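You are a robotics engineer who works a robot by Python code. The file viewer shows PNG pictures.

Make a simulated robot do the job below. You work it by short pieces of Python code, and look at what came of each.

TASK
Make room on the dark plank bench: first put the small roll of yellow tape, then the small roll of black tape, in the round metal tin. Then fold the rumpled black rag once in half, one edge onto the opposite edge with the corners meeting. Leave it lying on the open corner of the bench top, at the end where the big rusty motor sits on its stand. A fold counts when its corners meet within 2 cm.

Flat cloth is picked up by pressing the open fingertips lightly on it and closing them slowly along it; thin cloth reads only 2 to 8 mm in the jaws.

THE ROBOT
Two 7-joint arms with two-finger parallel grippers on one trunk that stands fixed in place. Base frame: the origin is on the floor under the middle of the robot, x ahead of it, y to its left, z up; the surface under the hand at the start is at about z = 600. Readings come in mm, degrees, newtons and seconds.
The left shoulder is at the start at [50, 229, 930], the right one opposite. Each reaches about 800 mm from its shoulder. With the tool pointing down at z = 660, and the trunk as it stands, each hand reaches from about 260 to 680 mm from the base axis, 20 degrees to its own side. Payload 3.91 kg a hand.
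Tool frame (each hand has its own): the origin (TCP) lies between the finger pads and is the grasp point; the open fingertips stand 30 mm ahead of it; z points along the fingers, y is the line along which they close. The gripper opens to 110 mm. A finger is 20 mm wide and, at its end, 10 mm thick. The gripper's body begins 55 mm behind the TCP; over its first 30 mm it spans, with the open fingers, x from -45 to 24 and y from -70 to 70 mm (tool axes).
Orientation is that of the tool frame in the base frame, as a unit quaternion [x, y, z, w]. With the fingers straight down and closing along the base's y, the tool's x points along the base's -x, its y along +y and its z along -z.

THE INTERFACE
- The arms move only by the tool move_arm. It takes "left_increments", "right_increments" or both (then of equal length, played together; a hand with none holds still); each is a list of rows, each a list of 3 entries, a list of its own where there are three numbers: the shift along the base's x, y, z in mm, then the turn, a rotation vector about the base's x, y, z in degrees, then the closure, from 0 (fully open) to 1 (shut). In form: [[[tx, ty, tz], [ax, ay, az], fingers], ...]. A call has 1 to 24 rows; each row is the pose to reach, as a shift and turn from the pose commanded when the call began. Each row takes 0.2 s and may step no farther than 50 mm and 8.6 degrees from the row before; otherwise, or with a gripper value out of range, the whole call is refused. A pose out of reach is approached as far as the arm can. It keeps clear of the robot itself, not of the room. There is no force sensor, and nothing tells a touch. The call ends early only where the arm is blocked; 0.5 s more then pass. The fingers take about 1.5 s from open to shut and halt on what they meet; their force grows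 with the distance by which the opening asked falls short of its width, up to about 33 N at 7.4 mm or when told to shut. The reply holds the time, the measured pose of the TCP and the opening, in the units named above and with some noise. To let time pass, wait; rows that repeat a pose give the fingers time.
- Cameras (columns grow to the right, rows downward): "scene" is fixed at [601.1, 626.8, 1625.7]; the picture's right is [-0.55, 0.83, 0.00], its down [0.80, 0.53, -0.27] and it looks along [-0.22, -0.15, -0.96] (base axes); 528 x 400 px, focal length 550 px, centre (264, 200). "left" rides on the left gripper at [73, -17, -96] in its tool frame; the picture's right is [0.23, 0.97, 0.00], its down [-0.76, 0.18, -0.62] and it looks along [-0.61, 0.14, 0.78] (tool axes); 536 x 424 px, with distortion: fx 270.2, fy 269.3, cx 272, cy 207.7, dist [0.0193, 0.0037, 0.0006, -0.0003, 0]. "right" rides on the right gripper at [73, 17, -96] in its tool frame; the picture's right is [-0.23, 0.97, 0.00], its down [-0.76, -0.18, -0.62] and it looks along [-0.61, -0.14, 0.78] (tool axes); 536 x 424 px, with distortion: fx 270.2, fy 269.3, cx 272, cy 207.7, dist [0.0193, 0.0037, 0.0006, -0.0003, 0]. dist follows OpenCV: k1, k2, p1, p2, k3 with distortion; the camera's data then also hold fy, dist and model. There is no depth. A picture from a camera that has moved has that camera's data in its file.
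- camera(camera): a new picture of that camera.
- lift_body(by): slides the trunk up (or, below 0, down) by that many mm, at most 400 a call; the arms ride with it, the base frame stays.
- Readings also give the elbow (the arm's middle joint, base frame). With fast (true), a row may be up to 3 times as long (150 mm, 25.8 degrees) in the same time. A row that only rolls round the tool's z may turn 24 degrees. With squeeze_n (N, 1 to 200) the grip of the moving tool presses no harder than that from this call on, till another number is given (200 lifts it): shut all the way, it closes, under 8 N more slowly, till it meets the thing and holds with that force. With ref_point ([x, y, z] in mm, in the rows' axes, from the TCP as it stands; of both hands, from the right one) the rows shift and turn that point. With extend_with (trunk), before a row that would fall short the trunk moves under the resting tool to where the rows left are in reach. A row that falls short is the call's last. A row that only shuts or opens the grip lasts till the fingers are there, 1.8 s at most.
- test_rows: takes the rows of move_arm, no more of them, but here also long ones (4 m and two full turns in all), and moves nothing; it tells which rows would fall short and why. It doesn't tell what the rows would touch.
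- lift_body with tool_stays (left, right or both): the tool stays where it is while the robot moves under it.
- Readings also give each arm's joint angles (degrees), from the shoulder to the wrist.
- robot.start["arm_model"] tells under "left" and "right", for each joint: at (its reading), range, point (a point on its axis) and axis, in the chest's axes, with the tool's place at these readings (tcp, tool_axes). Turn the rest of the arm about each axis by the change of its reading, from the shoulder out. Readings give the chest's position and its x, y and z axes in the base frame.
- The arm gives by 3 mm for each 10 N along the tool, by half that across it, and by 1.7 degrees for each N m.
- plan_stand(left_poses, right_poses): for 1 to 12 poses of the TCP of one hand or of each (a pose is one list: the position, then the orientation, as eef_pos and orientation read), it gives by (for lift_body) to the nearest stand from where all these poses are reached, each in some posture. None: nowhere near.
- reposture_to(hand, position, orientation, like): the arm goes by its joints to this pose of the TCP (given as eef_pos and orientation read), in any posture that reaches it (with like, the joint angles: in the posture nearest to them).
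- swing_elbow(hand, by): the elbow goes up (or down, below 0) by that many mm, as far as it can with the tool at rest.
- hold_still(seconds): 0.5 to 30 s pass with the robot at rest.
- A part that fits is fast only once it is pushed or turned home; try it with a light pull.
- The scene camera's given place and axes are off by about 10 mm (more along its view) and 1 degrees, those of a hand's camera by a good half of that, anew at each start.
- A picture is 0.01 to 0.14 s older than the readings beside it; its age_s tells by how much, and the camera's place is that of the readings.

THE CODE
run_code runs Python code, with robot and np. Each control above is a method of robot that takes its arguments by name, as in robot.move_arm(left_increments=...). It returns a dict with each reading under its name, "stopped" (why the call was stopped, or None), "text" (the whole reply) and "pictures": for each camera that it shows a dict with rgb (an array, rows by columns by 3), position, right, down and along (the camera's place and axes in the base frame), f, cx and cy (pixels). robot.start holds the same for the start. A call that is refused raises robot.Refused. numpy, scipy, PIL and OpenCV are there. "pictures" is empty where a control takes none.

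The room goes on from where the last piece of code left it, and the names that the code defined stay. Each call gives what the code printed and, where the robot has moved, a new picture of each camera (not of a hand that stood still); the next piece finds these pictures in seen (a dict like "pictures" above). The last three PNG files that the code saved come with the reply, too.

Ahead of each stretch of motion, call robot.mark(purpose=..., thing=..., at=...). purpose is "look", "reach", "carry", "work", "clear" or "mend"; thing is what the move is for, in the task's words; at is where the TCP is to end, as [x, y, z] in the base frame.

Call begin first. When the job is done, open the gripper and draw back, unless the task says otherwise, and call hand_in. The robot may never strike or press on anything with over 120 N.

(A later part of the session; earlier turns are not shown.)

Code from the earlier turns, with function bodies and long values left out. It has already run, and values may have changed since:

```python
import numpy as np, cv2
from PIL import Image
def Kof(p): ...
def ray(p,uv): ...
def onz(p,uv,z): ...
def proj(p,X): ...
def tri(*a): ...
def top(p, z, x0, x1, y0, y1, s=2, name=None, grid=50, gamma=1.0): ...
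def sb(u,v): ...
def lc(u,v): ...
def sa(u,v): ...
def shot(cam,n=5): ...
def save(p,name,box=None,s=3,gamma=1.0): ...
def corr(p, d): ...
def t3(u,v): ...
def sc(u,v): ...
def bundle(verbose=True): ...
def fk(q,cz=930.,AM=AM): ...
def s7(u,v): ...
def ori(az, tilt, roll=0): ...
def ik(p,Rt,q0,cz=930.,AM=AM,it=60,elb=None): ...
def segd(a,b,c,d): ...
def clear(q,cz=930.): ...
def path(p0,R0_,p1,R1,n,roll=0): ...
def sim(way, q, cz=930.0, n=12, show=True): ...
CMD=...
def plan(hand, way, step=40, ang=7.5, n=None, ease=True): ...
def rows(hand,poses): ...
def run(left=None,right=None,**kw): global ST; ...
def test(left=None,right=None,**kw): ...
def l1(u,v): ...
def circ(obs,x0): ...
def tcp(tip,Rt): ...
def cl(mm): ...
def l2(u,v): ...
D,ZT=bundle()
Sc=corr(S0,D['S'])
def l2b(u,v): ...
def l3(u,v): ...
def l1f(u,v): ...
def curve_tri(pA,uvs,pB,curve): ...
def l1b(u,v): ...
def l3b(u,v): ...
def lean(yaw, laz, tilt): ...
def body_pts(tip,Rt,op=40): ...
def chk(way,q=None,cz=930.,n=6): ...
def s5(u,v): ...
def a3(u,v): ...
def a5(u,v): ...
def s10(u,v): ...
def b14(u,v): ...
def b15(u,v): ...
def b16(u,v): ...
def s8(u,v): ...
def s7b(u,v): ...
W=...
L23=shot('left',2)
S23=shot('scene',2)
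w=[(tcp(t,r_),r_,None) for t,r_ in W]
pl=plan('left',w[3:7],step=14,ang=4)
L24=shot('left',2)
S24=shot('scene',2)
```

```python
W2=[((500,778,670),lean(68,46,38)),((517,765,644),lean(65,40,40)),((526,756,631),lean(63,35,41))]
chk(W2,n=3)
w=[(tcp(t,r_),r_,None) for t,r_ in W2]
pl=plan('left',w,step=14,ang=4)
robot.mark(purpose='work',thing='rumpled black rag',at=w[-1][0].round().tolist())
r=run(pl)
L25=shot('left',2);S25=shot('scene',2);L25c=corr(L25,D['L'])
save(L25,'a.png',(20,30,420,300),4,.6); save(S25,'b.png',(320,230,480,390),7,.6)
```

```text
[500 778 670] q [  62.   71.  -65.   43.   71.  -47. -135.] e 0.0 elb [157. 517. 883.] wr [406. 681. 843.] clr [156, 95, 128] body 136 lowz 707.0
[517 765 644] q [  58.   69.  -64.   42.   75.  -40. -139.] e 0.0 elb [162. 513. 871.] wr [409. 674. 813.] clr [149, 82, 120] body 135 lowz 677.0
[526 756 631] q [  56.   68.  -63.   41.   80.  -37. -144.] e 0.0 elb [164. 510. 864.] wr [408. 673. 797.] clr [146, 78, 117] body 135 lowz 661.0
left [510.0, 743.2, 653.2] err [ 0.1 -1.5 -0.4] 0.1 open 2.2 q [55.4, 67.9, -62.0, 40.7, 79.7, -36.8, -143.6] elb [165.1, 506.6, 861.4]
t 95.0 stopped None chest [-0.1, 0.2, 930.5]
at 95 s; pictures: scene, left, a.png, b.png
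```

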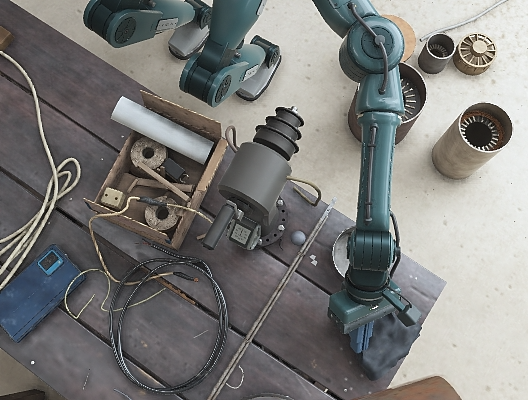

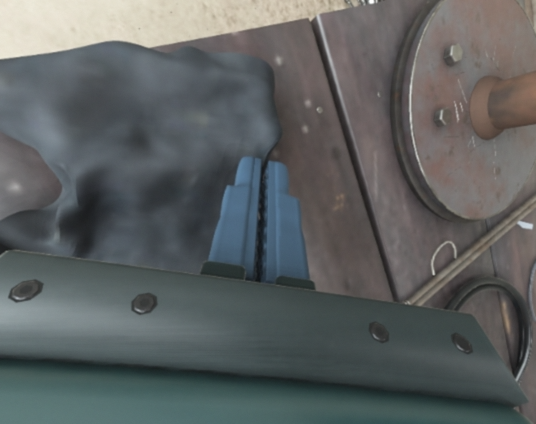

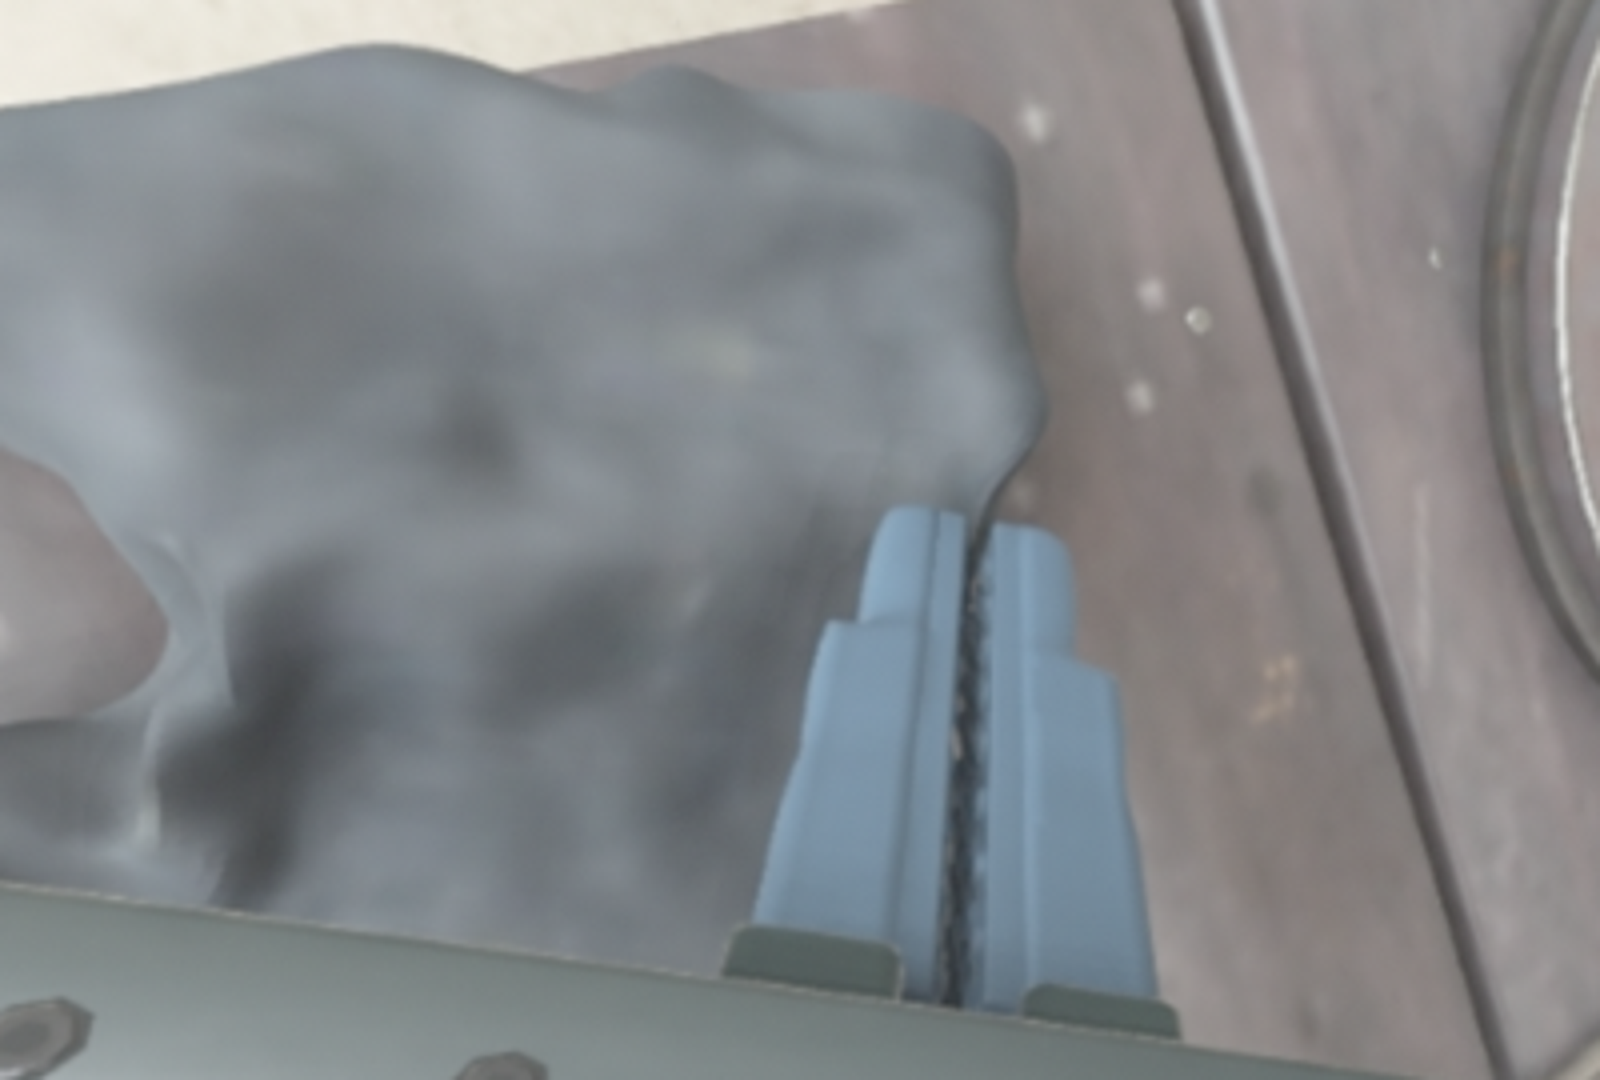

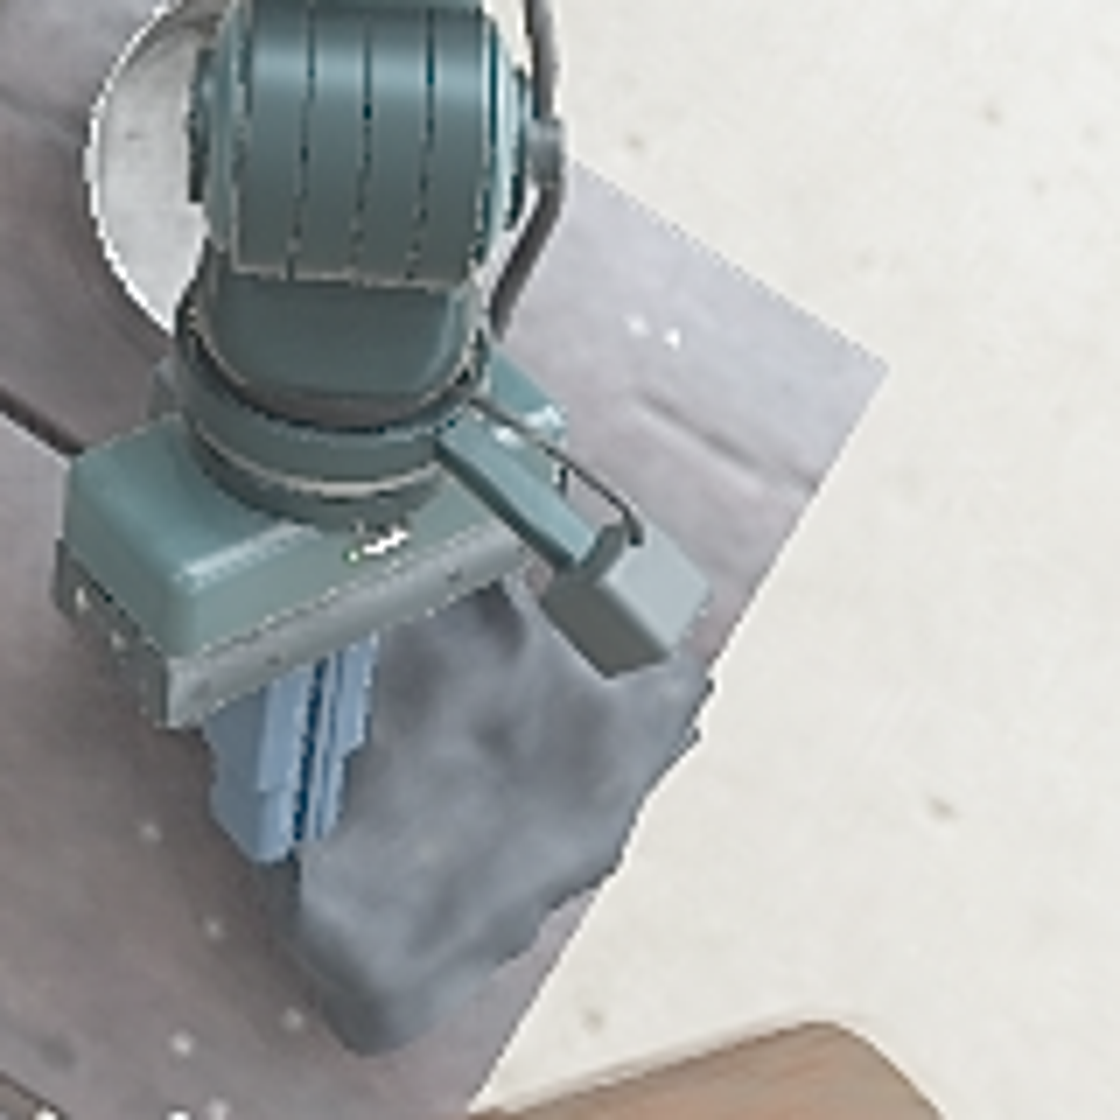

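```python
p0,r0,_=CMD['left']
zt=r0.apply([0,0,1])
Rv=lean(95,30,33); pv=tcp([455,765,715],Rv)
chk([((455,765,715),Rv)])
robot.mark(purpose='clear',thing='rumpled black rag',at=pv.round().tolist())
CMD['left'][2]=cl(20)
pl=[(p0,r0,cl(20))]+plan('left',[(p0-20*zt+[0,0,22],r0,cl(24)),(pv,Rv,cl(40))],step=25)
r=run(pl)
L26=shot('left',3);S26=shot('scene',4);L26c=corr(L26,D['L'])
save(L26,'a.png',(60,30,460,300),4,.6); save(S26,'b.png',(320,230,480,390),7,.6)
```

```text
[455 765 715] q [  59.   83.  -58.   53.   87.  -55. -116.] e 0.0 elb [104. 534. 910.] wr [351. 705. 900.] clr [214, 155, 164] body 125 lowz 748.0
left [441.4, 755.9, 738.9] err [ 0.6 -0.9 -1.3] 0.1 open 39.8 q [57.7, 82.6, -57.1, 52.9, 86.8, -55.3, -116.0] elb [102.6, 535.4, 906.3]
t 98.0 stopped None chest [-0.2, 0.2, 930.5]
at 98 s; pictures: scene, left, a.png, b.png
```

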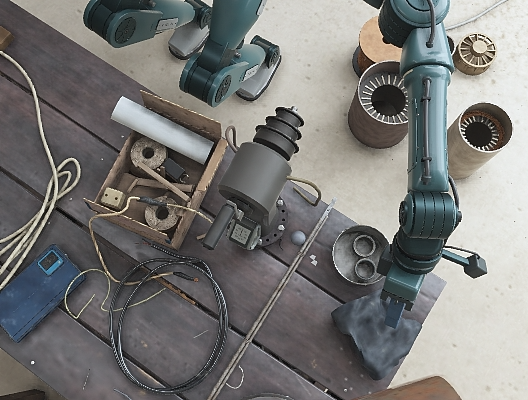

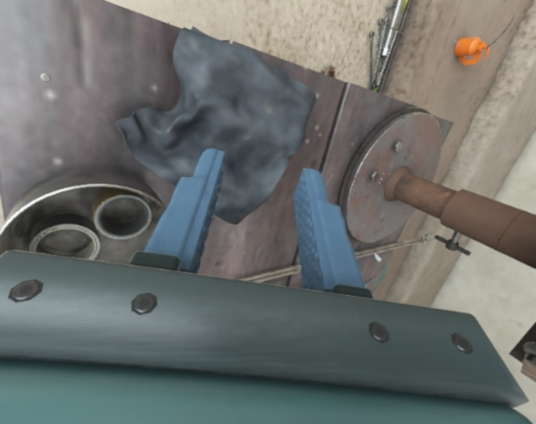

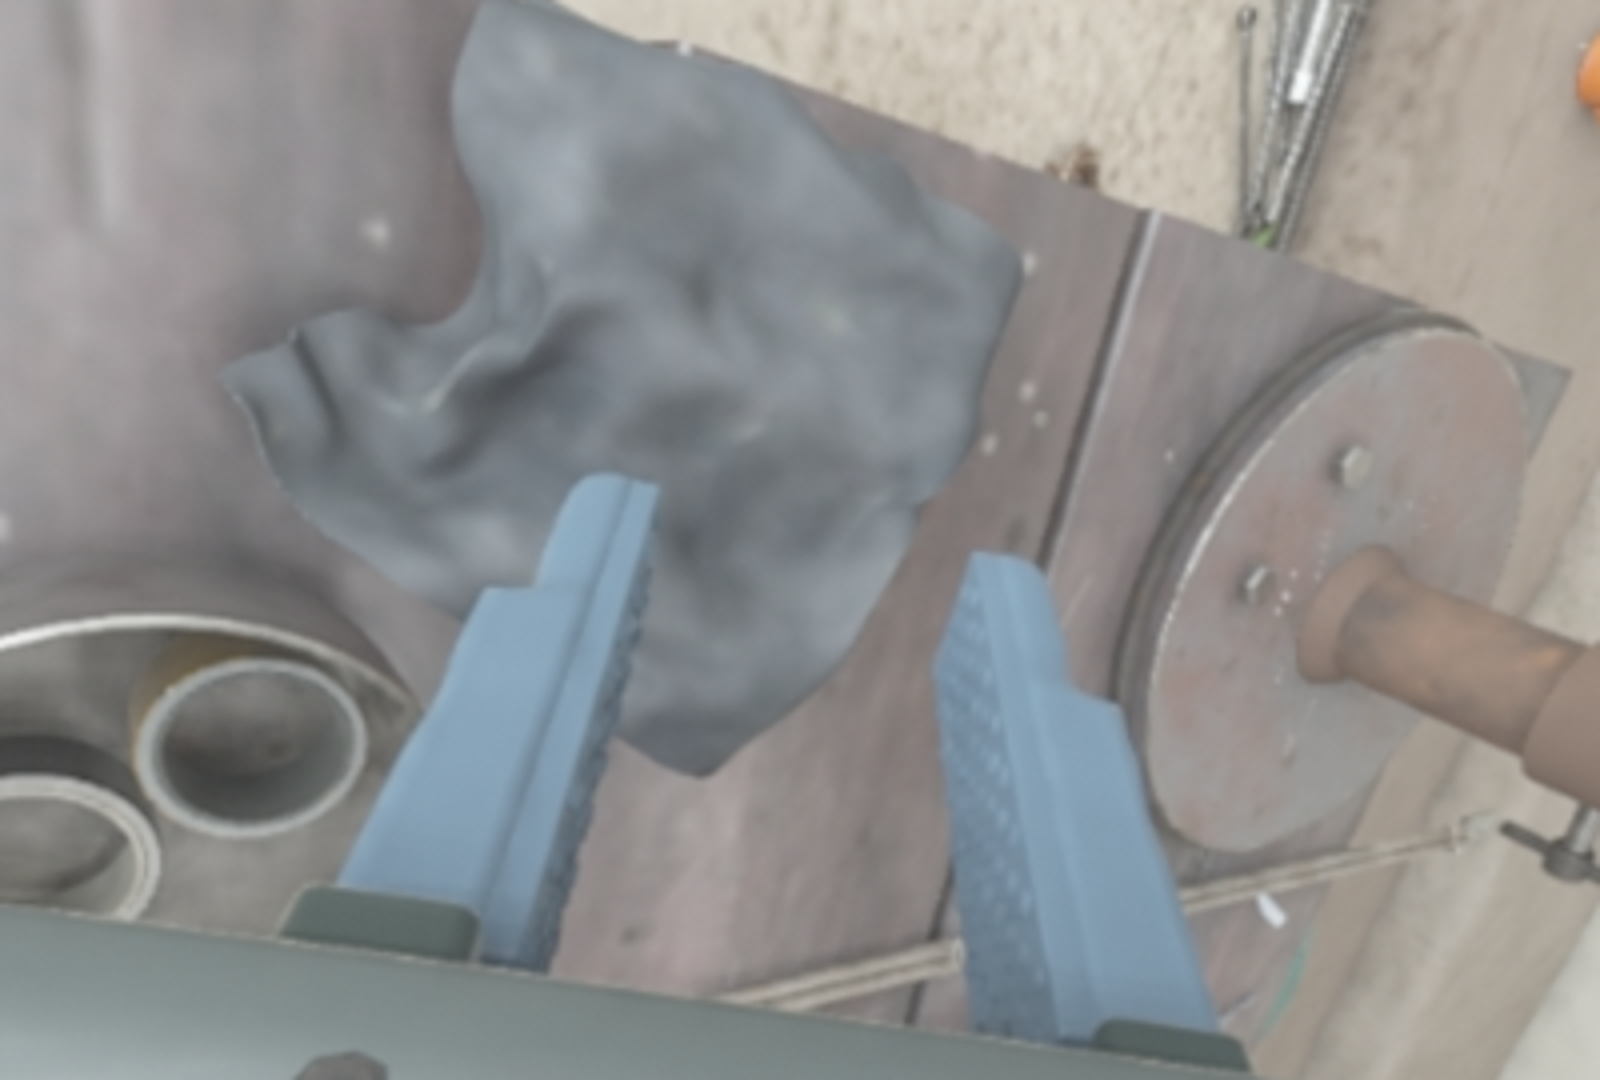

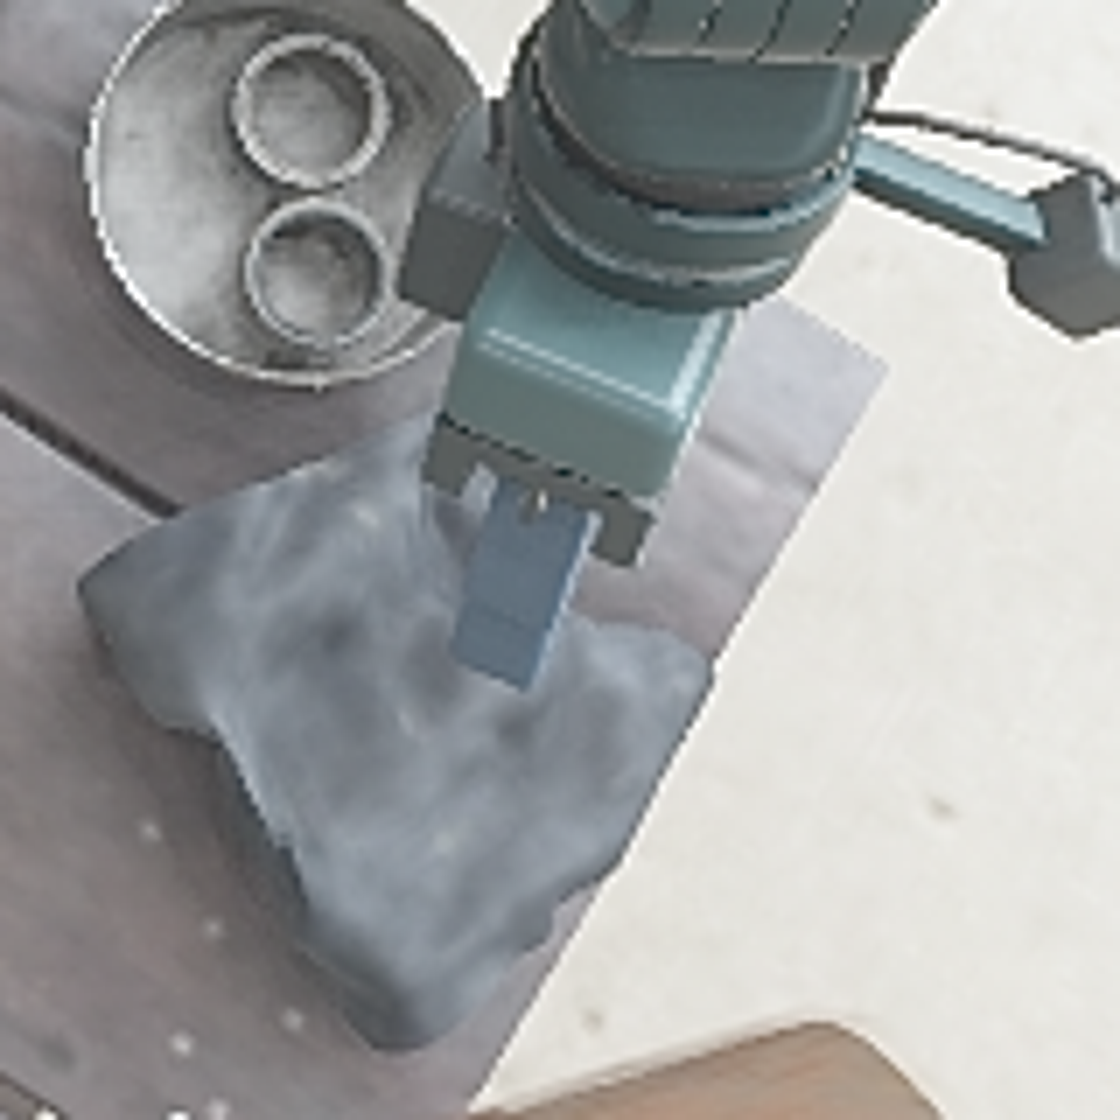

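```python
top(L26c,625,370,600,650,870,4,'a.png',gamma=.6);top(corr(S26,D['S']),625,370,600,650,870,4,'b.png',gamma=.6)
def c26(u,v): return (60+u/4-.5,30+v/4-.5)
def s7c(u,v): return (320+u/7-.5,230+v/7-.5)
print('crease R',tri((Sc,s7c(78,590)),(L26c,c26(707,777))))
print('crease L',tri((Sc,s7c(400,1050)),(L26c,c26(1020,255))))
print('spot1',tri((Sc,s7c(443,843)),(L26c,c26(835,315))),'spot2',tri((Sc,s7c(405,720)),(L26c,c26(745,432))),'spot3',tri((Sc,s7c(368,518)),(L26c,c26(490,552))))
print('c2',[onz(L26c,c26(220,377),z).round() for z in (606,620,635)])
for tip,yaw,t in [((385,785,660),178,38),((380,785,650),178,42),((370,790,645),178,46)]:
    Rq=lean(yaw,yaw-180,t); chk([((420,775,700),lean(135,15,36)),(tip,Rq)]); print('cam',(tcp(tip,Rq)+Rq.apply([73,-17,-96])).round())
```

```text
crease R (array([502.3, 683.9, 626.1]), [3.3, 3.3])
crease L (array([554. , 813.1, 625.7]), [2.6, 2.6])
spot1 (array([506.3, 793.9, 628.8]), [0.4, 0.4]) spot2 (array([486.8, 769.1, 635.7]), [0.4, 0.4]) spot3 (array([445.4, 736.3, 617.9]), [2.8, 2.8])
c2 [array([397., 760., 606.]), array([395., 763., 620.]), array([394., 766., 635.])]
[420 775 700] q [ 49.  88. -59.  50. 114. -50. -92.] e 0.0 elb [ 78. 538. 920.] wr [295. 742. 878.] clr [239, 202, 195] body 137 lowz 728.0
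[385 785 660] q [ 46.  81. -59.  26. 135. -62. -72.] e 0.0 elb [106. 532. 890.] wr [250. 790. 833.] clr [209, 204, 227] body 158 lowz 689.0
cam [249. 773. 714.]
[420 775 700] q [ 49.  88. -59.  50. 114. -50. -92.] e 0.0 elb [ 78. 538. 920.] wr [295. 742. 878.] clr [239, 202, 195] body 137 lowz 728.0
[380 785 650] q [ 39.  82. -61.  28. 150. -59. -78.] e 0.0 elb [ 96. 534. 889.] wr [233. 790. 813.] clr [218, 214, 229] body 160 lowz 669.0
cam [241. 773. 695.]
[420 775 700] q [ 49.  88. -59.  50. 114. -50. -92.] e 0.0 elb [ 78. 538. 920.] wr [295. 742. 878.] clr [239, 202, 195] body 137 lowz 728.0
[370 790 645] q [ 34.  82. -63.  25. 162. -59. -86.] e 0.0 elb [ 93. 533. 884.] wr [212. 795. 798.] clr [220, 219, 237] body 168 lowz 653.0
cam [228. 778. 680.]
at 98 s; pictures: a.png, b.png
```

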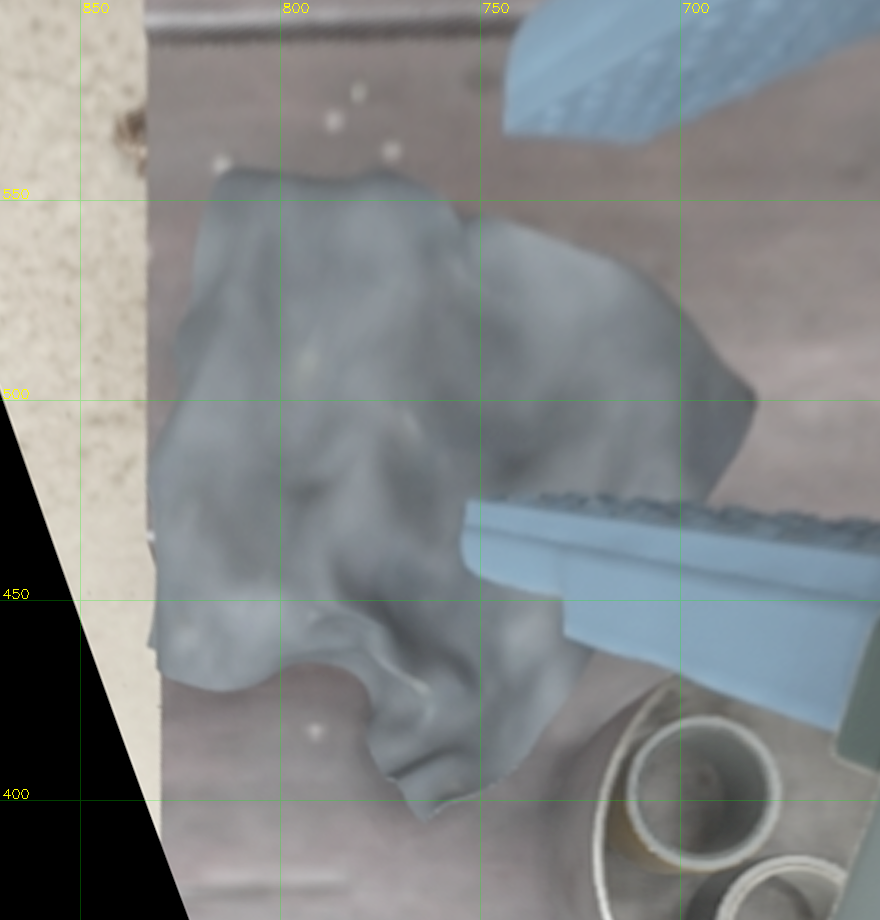

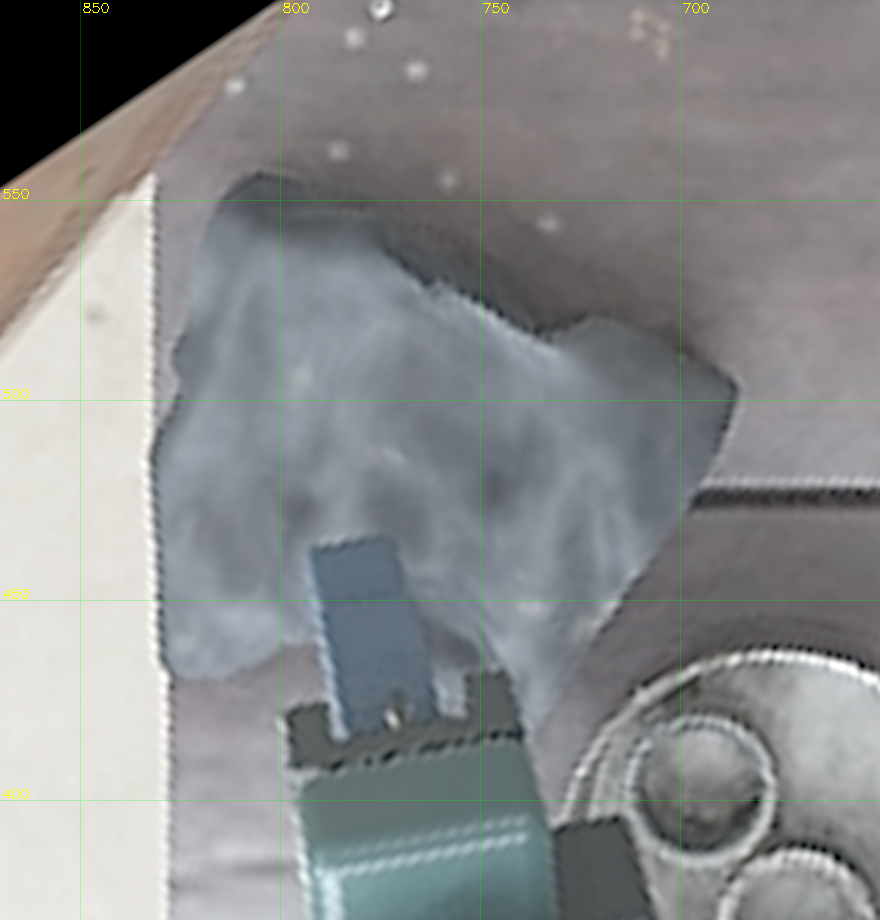

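```python
Rq=lean(172,0,42); Rm_=lean(135,15,37)
chk([((410,778,690),Rm_),((376,790,634),Rq)])
pl=plan('left',[(tcp([410,778,690],Rm_),Rm_,cl(50)),(tcp([376,790,634],Rq),Rq,cl(60))],ang=7.5)
test(pl)
robot.mark(purpose='look',thing='rumpled black rag',at=tcp([376,790,634],Rq).round().tolist())
r=run(pl)
L27=shot('left',6);S27=shot('scene',4);L27c=corr(L27,D['L'])
def stretch(p,name,box,s,lo=10,hi=130,g=.7):
    a=p['rgb'][box[1]:box[3],box[0]:box[2]]; a=np.clip((a-lo)/(hi-lo),0,1)**g*255
    Image.fromarray(a.astype(np.uint8)).resize((a.shape[1]*s,a.shape[0]*s),Image.BICUBIC).save(name)
stretch(L27,'a.png',(150,90,370,240),7); save(S27,'b.png',(320,230,480,390),7,.6)
```

```text
[410 778 690] q [ 46.  90. -61.  51. 121. -46. -95.] e 0.0 elb [ 70. 539. 924.] wr [282. 744. 866.] clr [246, 209, 198] body 143 lowz 716.0
[376 790 634] q [ 38.  80. -64.  26. 154. -57. -87.] e 0.0 elb [100. 532. 881.] wr [229. 790. 797.] clr [213, 211, 233] body 163 lowz 650.0
every row is in reach
left [356.3, 788.7, 657.1] err [ 0.4 -1.3  0.8] 0.2 open 59.9 q [36.3, 80.9, -61.6, 27.1, 152.9, -56.1, -86.7] elb [97.4, 534.4, 883.6]
t 101.1 stopped None chest [-0.3, 0.1, 930.5]
at 101 s; pictures: scene, left, a.png, b.png
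```

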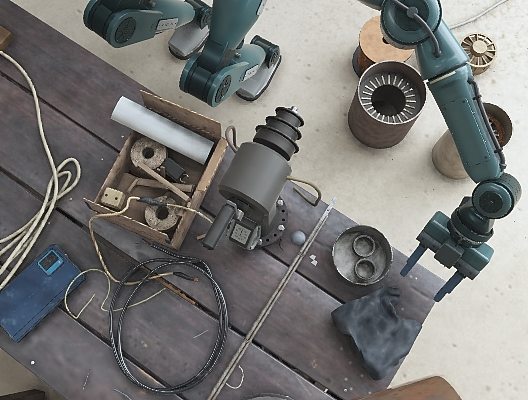

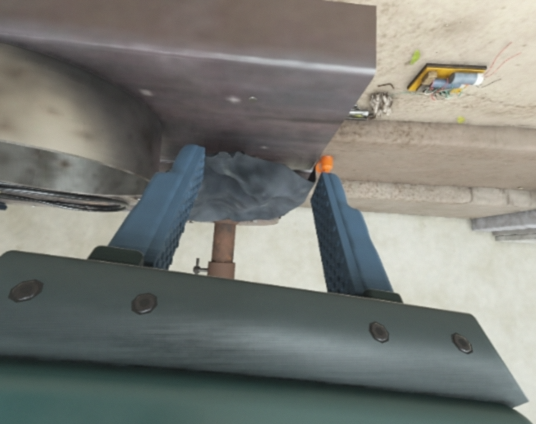

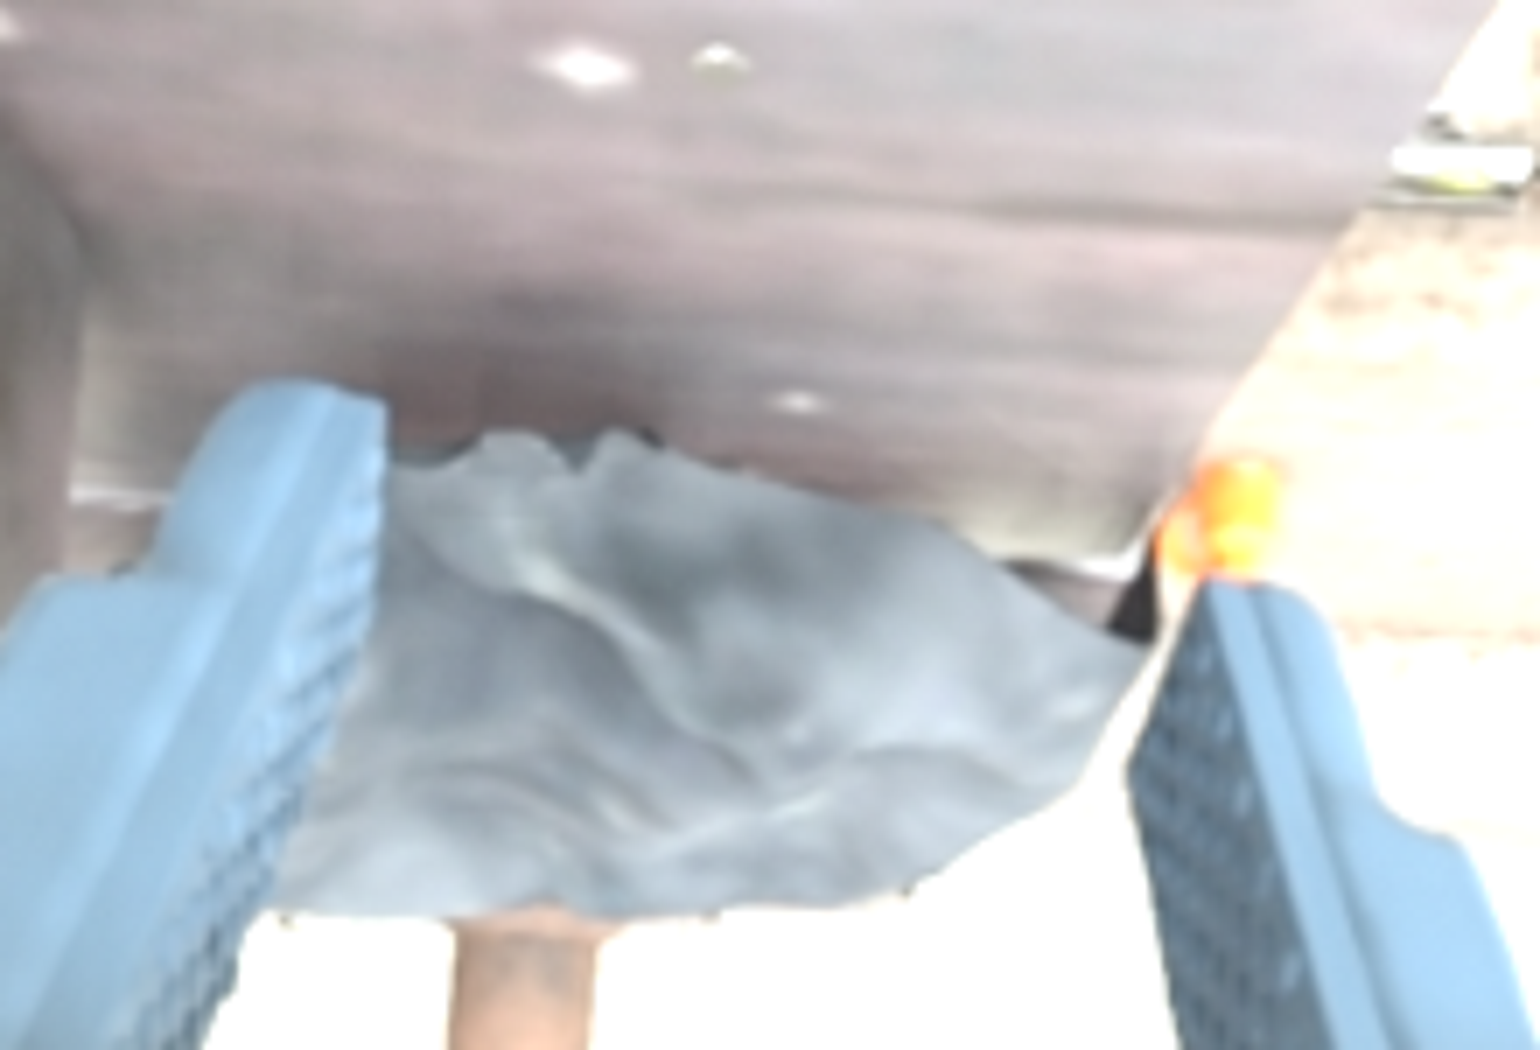

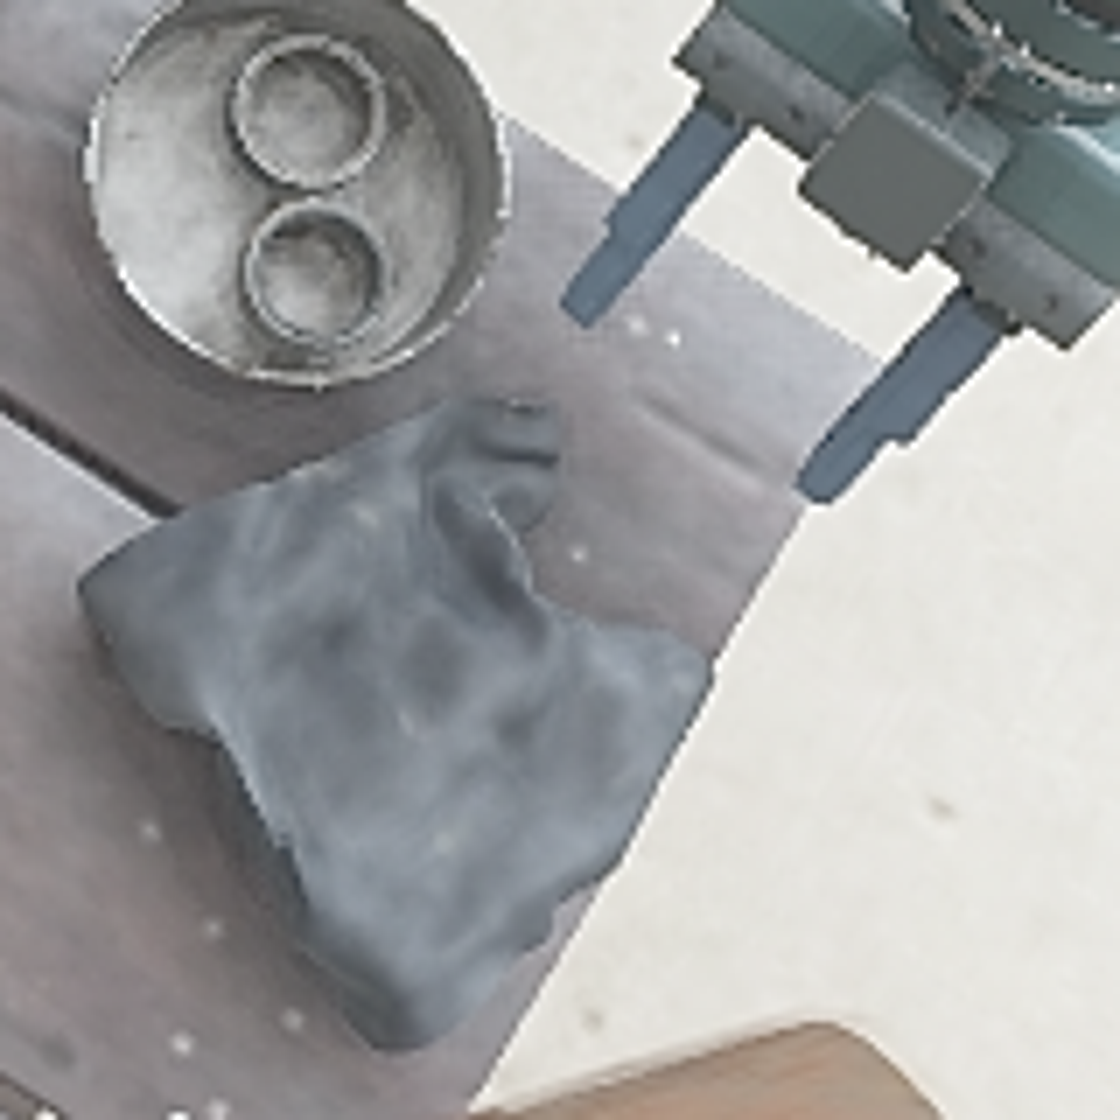

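```python
def c27(u,v): return (150+u/7-.5,90+v/7-.5)
print('B strip',[onz(L27c,c27(*a),603).round().tolist() for a in [(390,455),(450,445),(570,435),(645,428),(665,445)]])
print('c2',tri((L27c,c27(487,433)),(L26c,c26(220,377)),(Sc,s7c(553,408))))
print('c1',tri((L27c,c27(1160,535)),(L26c,(187,27))),'crest',tri((L27c,c27(1150,645)),(Sc,s7c(712,665))))
sil=np.array([c26(*a) for a in [(707,777),(780,715),(850,650),(895,570),(918,510),(935,495),(970,440),(985,380),(1005,320),(1020,255)]])
print('scene line vs L26 silhouette');curve_tri(Sc,[s7c(*a) for a in [(175,725),(212,720),(240,775),(268,820),(290,850),(305,890)]],L26c,sil)
sil2=np.array([c27(*a) for a in [(285,912),(450,922),(530,908),(560,905),(620,920),(720,912),(850,905),(940,870)]])
print('L26 vs L27');curve_tri(L26c,[c26(*a) for a in [(850,650),(895,570),(918,510),(970,440),(985,380)]],L27c,sil2)
stretch(S27,'a.png',(322,275,432,390),11,30,160,.8)
```

```text
B strip [[447.0, 745.0, 603.0], [442.0, 752.0, 603.0], [436.0, 766.0, 603.0], [432.0, 775.0, 603.0], [437.0, 777.0, 603.0]]
c2 (array([396.3, 763. , 618.1]), [0.5, 1.0, 0.7])
c1 (array([439.9, 833.5, 608.1]), [0.3, 0.3]) crest (array([430.8, 829.2, 623.4]), [1.3, 1.3])
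scene line vs L26 silhouette
(array([520.4, 722.4, 642.9]), [0.0, 0.0])
(array([515. , 728.1, 651.6]), [0.3, 0.3])
(array([522.1, 741.2, 648.8]), [0.0, 0.0])
(array([527.1, 752.7, 645.9]), [0.0, 0.0])
(array([530.1, 760.8, 645.9]), [0.0, 0.0])
(array([535.9, 769. , 644.4]), [0.1, 0.1])
L26 vs L27
(array([515.9, 725.8, 649.7]), [0.2, 0.2])
(array([523.5, 745.2, 648.8]), [0.0, 0.0])
(array([528.6, 758.4, 645.1]), [0.0, 0.0])
(array([538.5, 775.5, 644.6]), [0.2, 0.2])
(array([539.8, 788.3, 642.7]), [0.1, 0.1])
at 101 s; pictures: a.png
```

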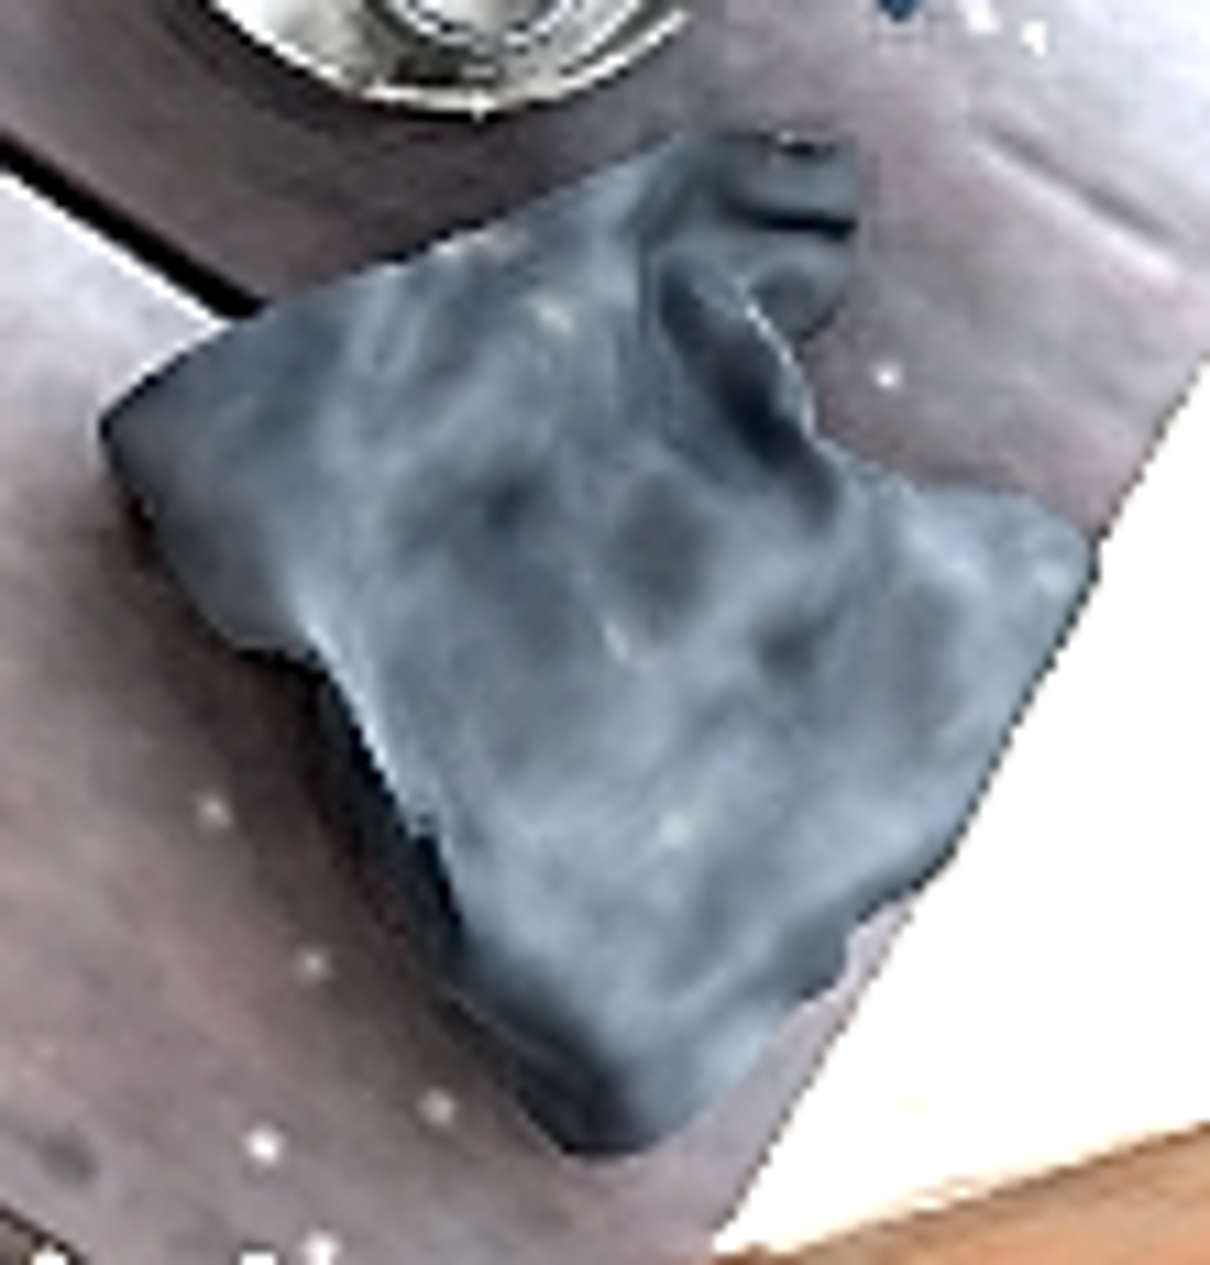

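```python
def tinclr(tip,Rt):
    B=body_pts(tip,Rt); a=np.linspace(0,2*np.pi,60); C=np.c_[387+53*np.cos(a),677+53*np.sin(a),np.full(60,643.)]
    # camera box and body box as point clouds
    p=tcp(tip,Rt); g=[]
    for (x0,x1,y0,y1,z0,z1) in [(-24,24,-66,66,-105,-55),(-45,-24,-18,18,-105,-55),(60,98,-36,0,-125,-82)]:
        g+=[[x,y,z] for x in np.linspace(x0,x1,4) for y in np.linspace(y0,y1,9) for z in np.linspace(z0,z1,4)]
    G=p+Rt.apply(g)
    return round(np.linalg.norm(G[:,None]-C[None],axis=2).min())
for yaw,laz,t in [(243,45,38),(243,42,37),(240,48,38),(243,38,38)]:
    Rp=lean(yaw,laz,t); print(yaw,laz,t,'tin',tinclr((525,752,636),Rp),'closing axis',Rp.apply([0,1,0]).round(2))
    chk([((400,785,700),lean(185,5,40)),((480,765,700),lean(220,30,38)),((520,750,670),Rp),((525,752,636),Rp)],n=4)
```

```text
243 45 38 tin 33 closing axis [-0.84  0.5  -0.19]
[400 785 700] q [ 47.  88. -61.  41. 133. -54. -57.] e 0.0 elb [ 78. 538. 918.] wr [259. 773. 869.] clr [238, 221, 217] body 152 lowz 724.0
[480 765 700] q [ 58.  80. -61.  52.  87. -47.  10.] e 0.0 elb [113. 532. 902.] wr [363. 697. 873.] clr [204, 137, 149] body 72 lowz 730.0
[520 750 670] q [ 62.  71. -64.  48.  67. -48.  46.] e 0.0 elb [160. 515. 881.] wr [424. 654. 843.] clr [152, 72, 108] body 67 lowz 703.0
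[525 752 636] q [ 60.  67. -65.  42.  68. -44.  44.] e 0.0 elb [175. 506. 866.] wr [429. 656. 809.] clr [134, 60, 110] body 70 lowz 669.0
243 42 37 tin 34 closing axis [-0.84  0.5  -0.22]
[400 785 700] q [ 47.  88. -61.  41. 133. -54. -57.] e 0.0 elb [ 78. 538. 918.] wr [259. 773. 869.] clr [238, 221, 217] body 152 lowz 724.0
[480 765 700] q [ 58.  80. -61.  52.  87. -47.  10.] e 0.0 elb [113. 532. 902.] wr [363. 697. 873.] clr [204, 137, 149] body 72 lowz 730.0
[520 750 670] q [ 62.  70. -64.  46.  70. -49.  43.] e 0.0 elb [162. 515. 881.] wr [422. 661. 846.] clr [151, 77, 114] body 70 lowz 706.0
[525 752 636] q [ 60.  66. -64.  40.  72. -44.  40.] e 0.0 elb [177. 505. 866.] wr [427. 663. 812.] clr [133, 65, 116] body 73 lowz 672.0
240 48 38 tin 30 closing axis [-0.84  0.53 -0.13]
[400 785 700] q [ 47.  88. -61.  41. 133. -54. -57.] e 0.0 elb [ 78. 538. 918.] wr [259. 773. 869.] clr [238, 221, 217] body 152 lowz 724.0
[480 765 700] q [ 58.  80. -61.  52.  87. -47.  10.] e 0.0 elb [113. 532. 902.] wr [363. 697. 873.] clr [204, 137, 149] body 72 lowz 730.0
[520 750 670] q [ 63.  70. -65.  48.  64. -50.  45.] e 0.0 elb [164. 514. 881.] wr [429. 649. 843.] clr [149, 66, 105] body 66 lowz 701.0
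[525 752 636] q [ 60.  66. -65.  42.  65. -45.  43.] e 0.0 elb [178. 505. 866.] wr [434. 651. 809.] clr [131, 55, 108] body 69 lowz 667.0
243 38 38 tin 31 closing axis [-0.82  0.51 -0.26]
[400 785 700] q [ 47.  88. -61.  41. 133. -54. -57.] e 0.0 elb [ 78. 538. 918.] wr [259. 773. 869.] clr [238, 221, 217] body 152 lowz 724.0
[480 765 700] q [ 58.  80. -61.  52.  87. -47.  10.] e 0.0 elb [113. 532. 902.] wr [363. 697. 873.] clr [204, 137, 149] body 72 lowz 730.0
[520 750 670] q [ 61.  71. -63.  47.  74. -46.  41.] e 0.0 elb [155. 517. 881.] wr [413. 667. 843.] clr [158, 84, 116] body 71 lowz 706.0
[525 752 636] q [ 58.  67. -63.  41.  76. -42.  38.] e 0.0 elb [171. 508. 866.] wr [418. 669. 809.] clr [139, 72, 117] body 75 lowz 672.0
at 101 s; pictures: none, as the robot has not moved
```

```python
Rp=lean(243,45,38)
W=[((388,786,690),lean(182,4,41),cl(50)),((465,768,705),lean(215,28,38),cl(38)),((522,748,674),Rp,cl(30))]
w=[(tcp(t,r_),r_,g_) for t,r_,g_ in W]
pl=plan('left',w,step=32,ang=7.5);print(len(pl))
robot.mark(purpose='mend',thing='rumpled black rag',at=w[-1][0].round().tolist())
r=run(pl)
L28=shot('left',4);S28=shot('scene',2);L28c=corr(L28,D['L'])
save(L28,'a.png',(80,20,480,280),4,.6)
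```

```text
11
left [510.7, 735.1, 697.9] err [1.8 0.2 0.3] 0.1 open 29.5 q [59.3, 69.9, -58.8, 48.5, 64.1, -50.0, 46.0] elb [164.6, 510.9, 874.0]
t 103.7 stopped None chest [1.0, -0.3, 930.0]
at 104 s; pictures: scene, left, a.png
```

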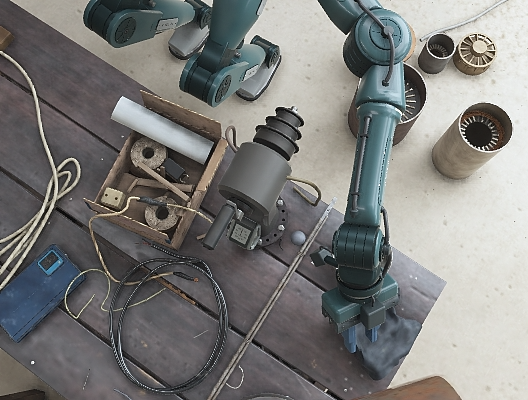

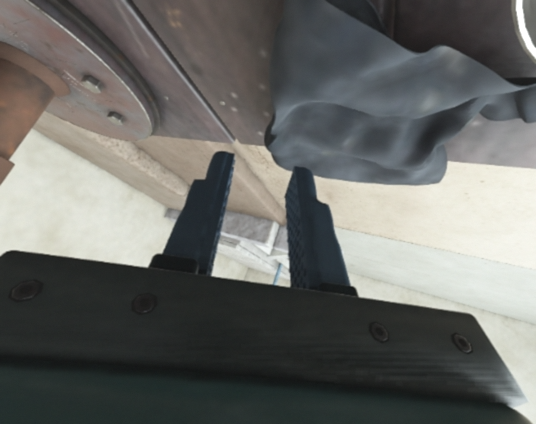

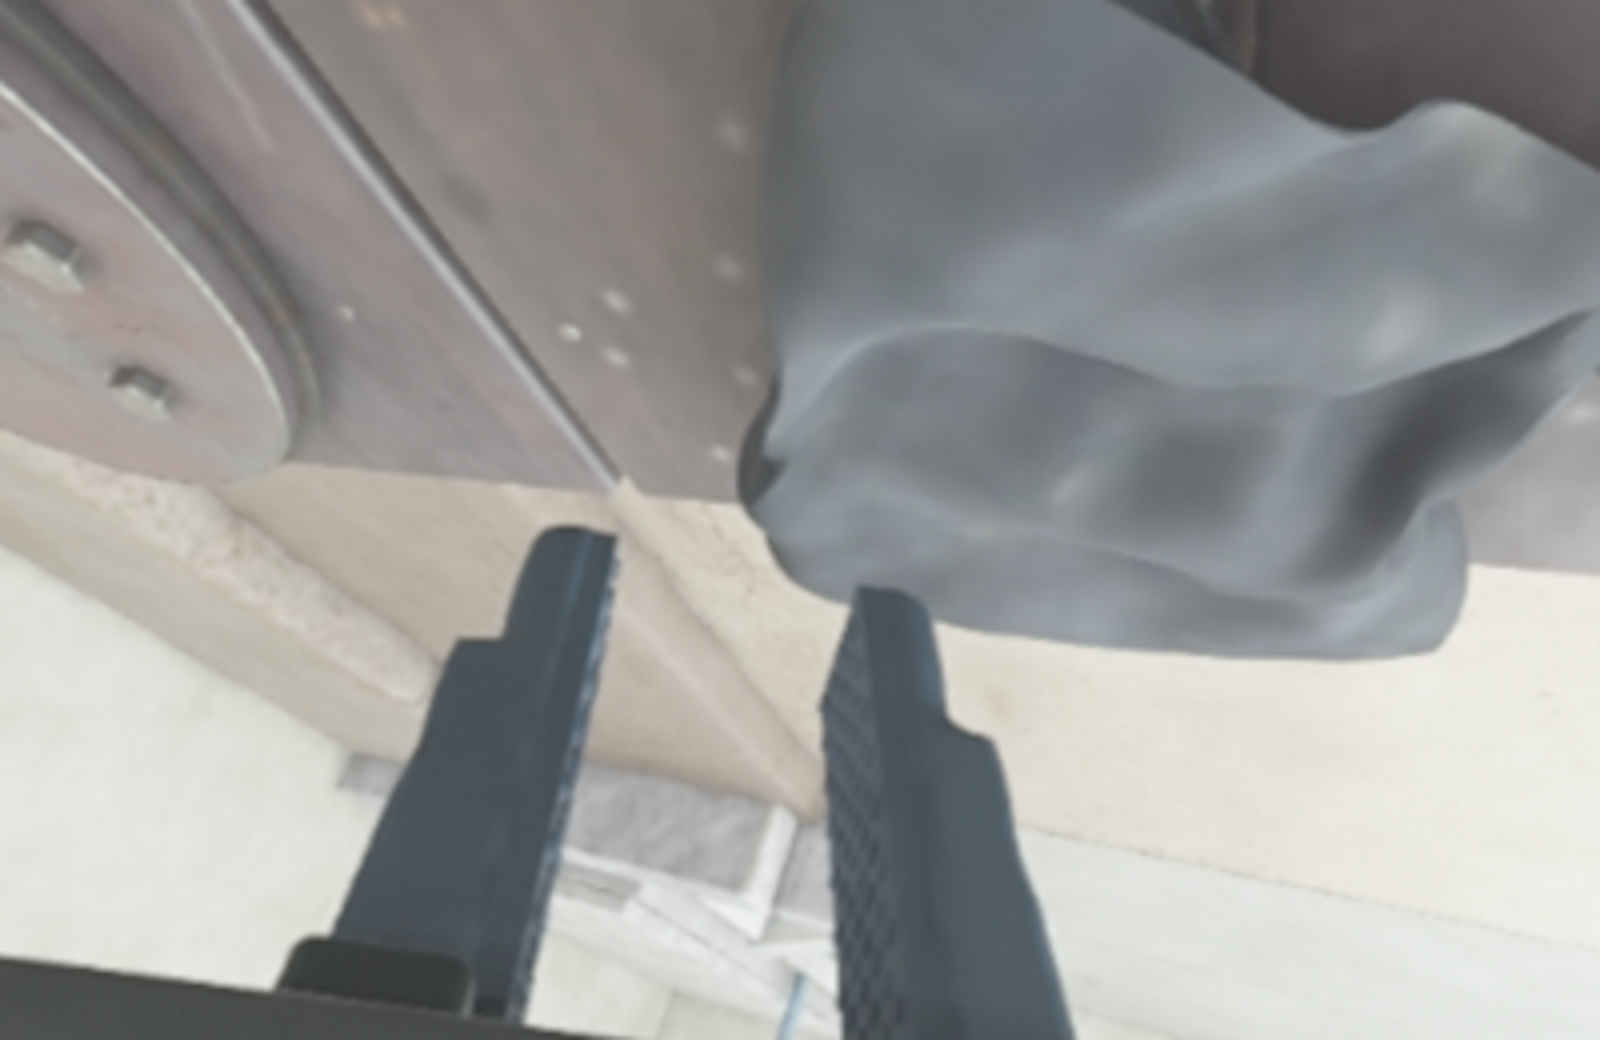

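```python
print((proj(L28c,[[515,728,651.6],[523,744,648],[529,758,645],[536,769,644]])+.5-[80,20])*4)
g=tcp([527.5,748,638],Rp)
robot.mark(purpose='mend',thing='rumpled black rag',at=g.round().tolist())
pl=plan('left',[(g,Rp,cl(28))],step=13)+[(g,Rp,cl(o)) for o in (21,14,7,0)]
r=run(pl)
L29=shot('left',2);S29=shot('scene',2)
save(L29,'a.png',(80,20,480,280),4,.6); save(S29,'b.png',(320,230,480,390),7,.6)
```

```text
[[763.84433804 366.84121244]
 [758.63123681 423.57129366]
 [760.45076734 464.29268867]
 [746.77358067 497.01525416]]
left [514.8, 736.7, 660.9] err [ 0.4  1.8 -0.7] 0.3 open 2.4 q [56.8, 65.7, -58.6, 42.5, 64.6, -45.4, 44.4] elb [174.0, 504.6, 861.7]
t 111.1 stopped None chest [1.0, -0.3, 930.0]
at 111 s; pictures: scene, left, a.png, b.png
```

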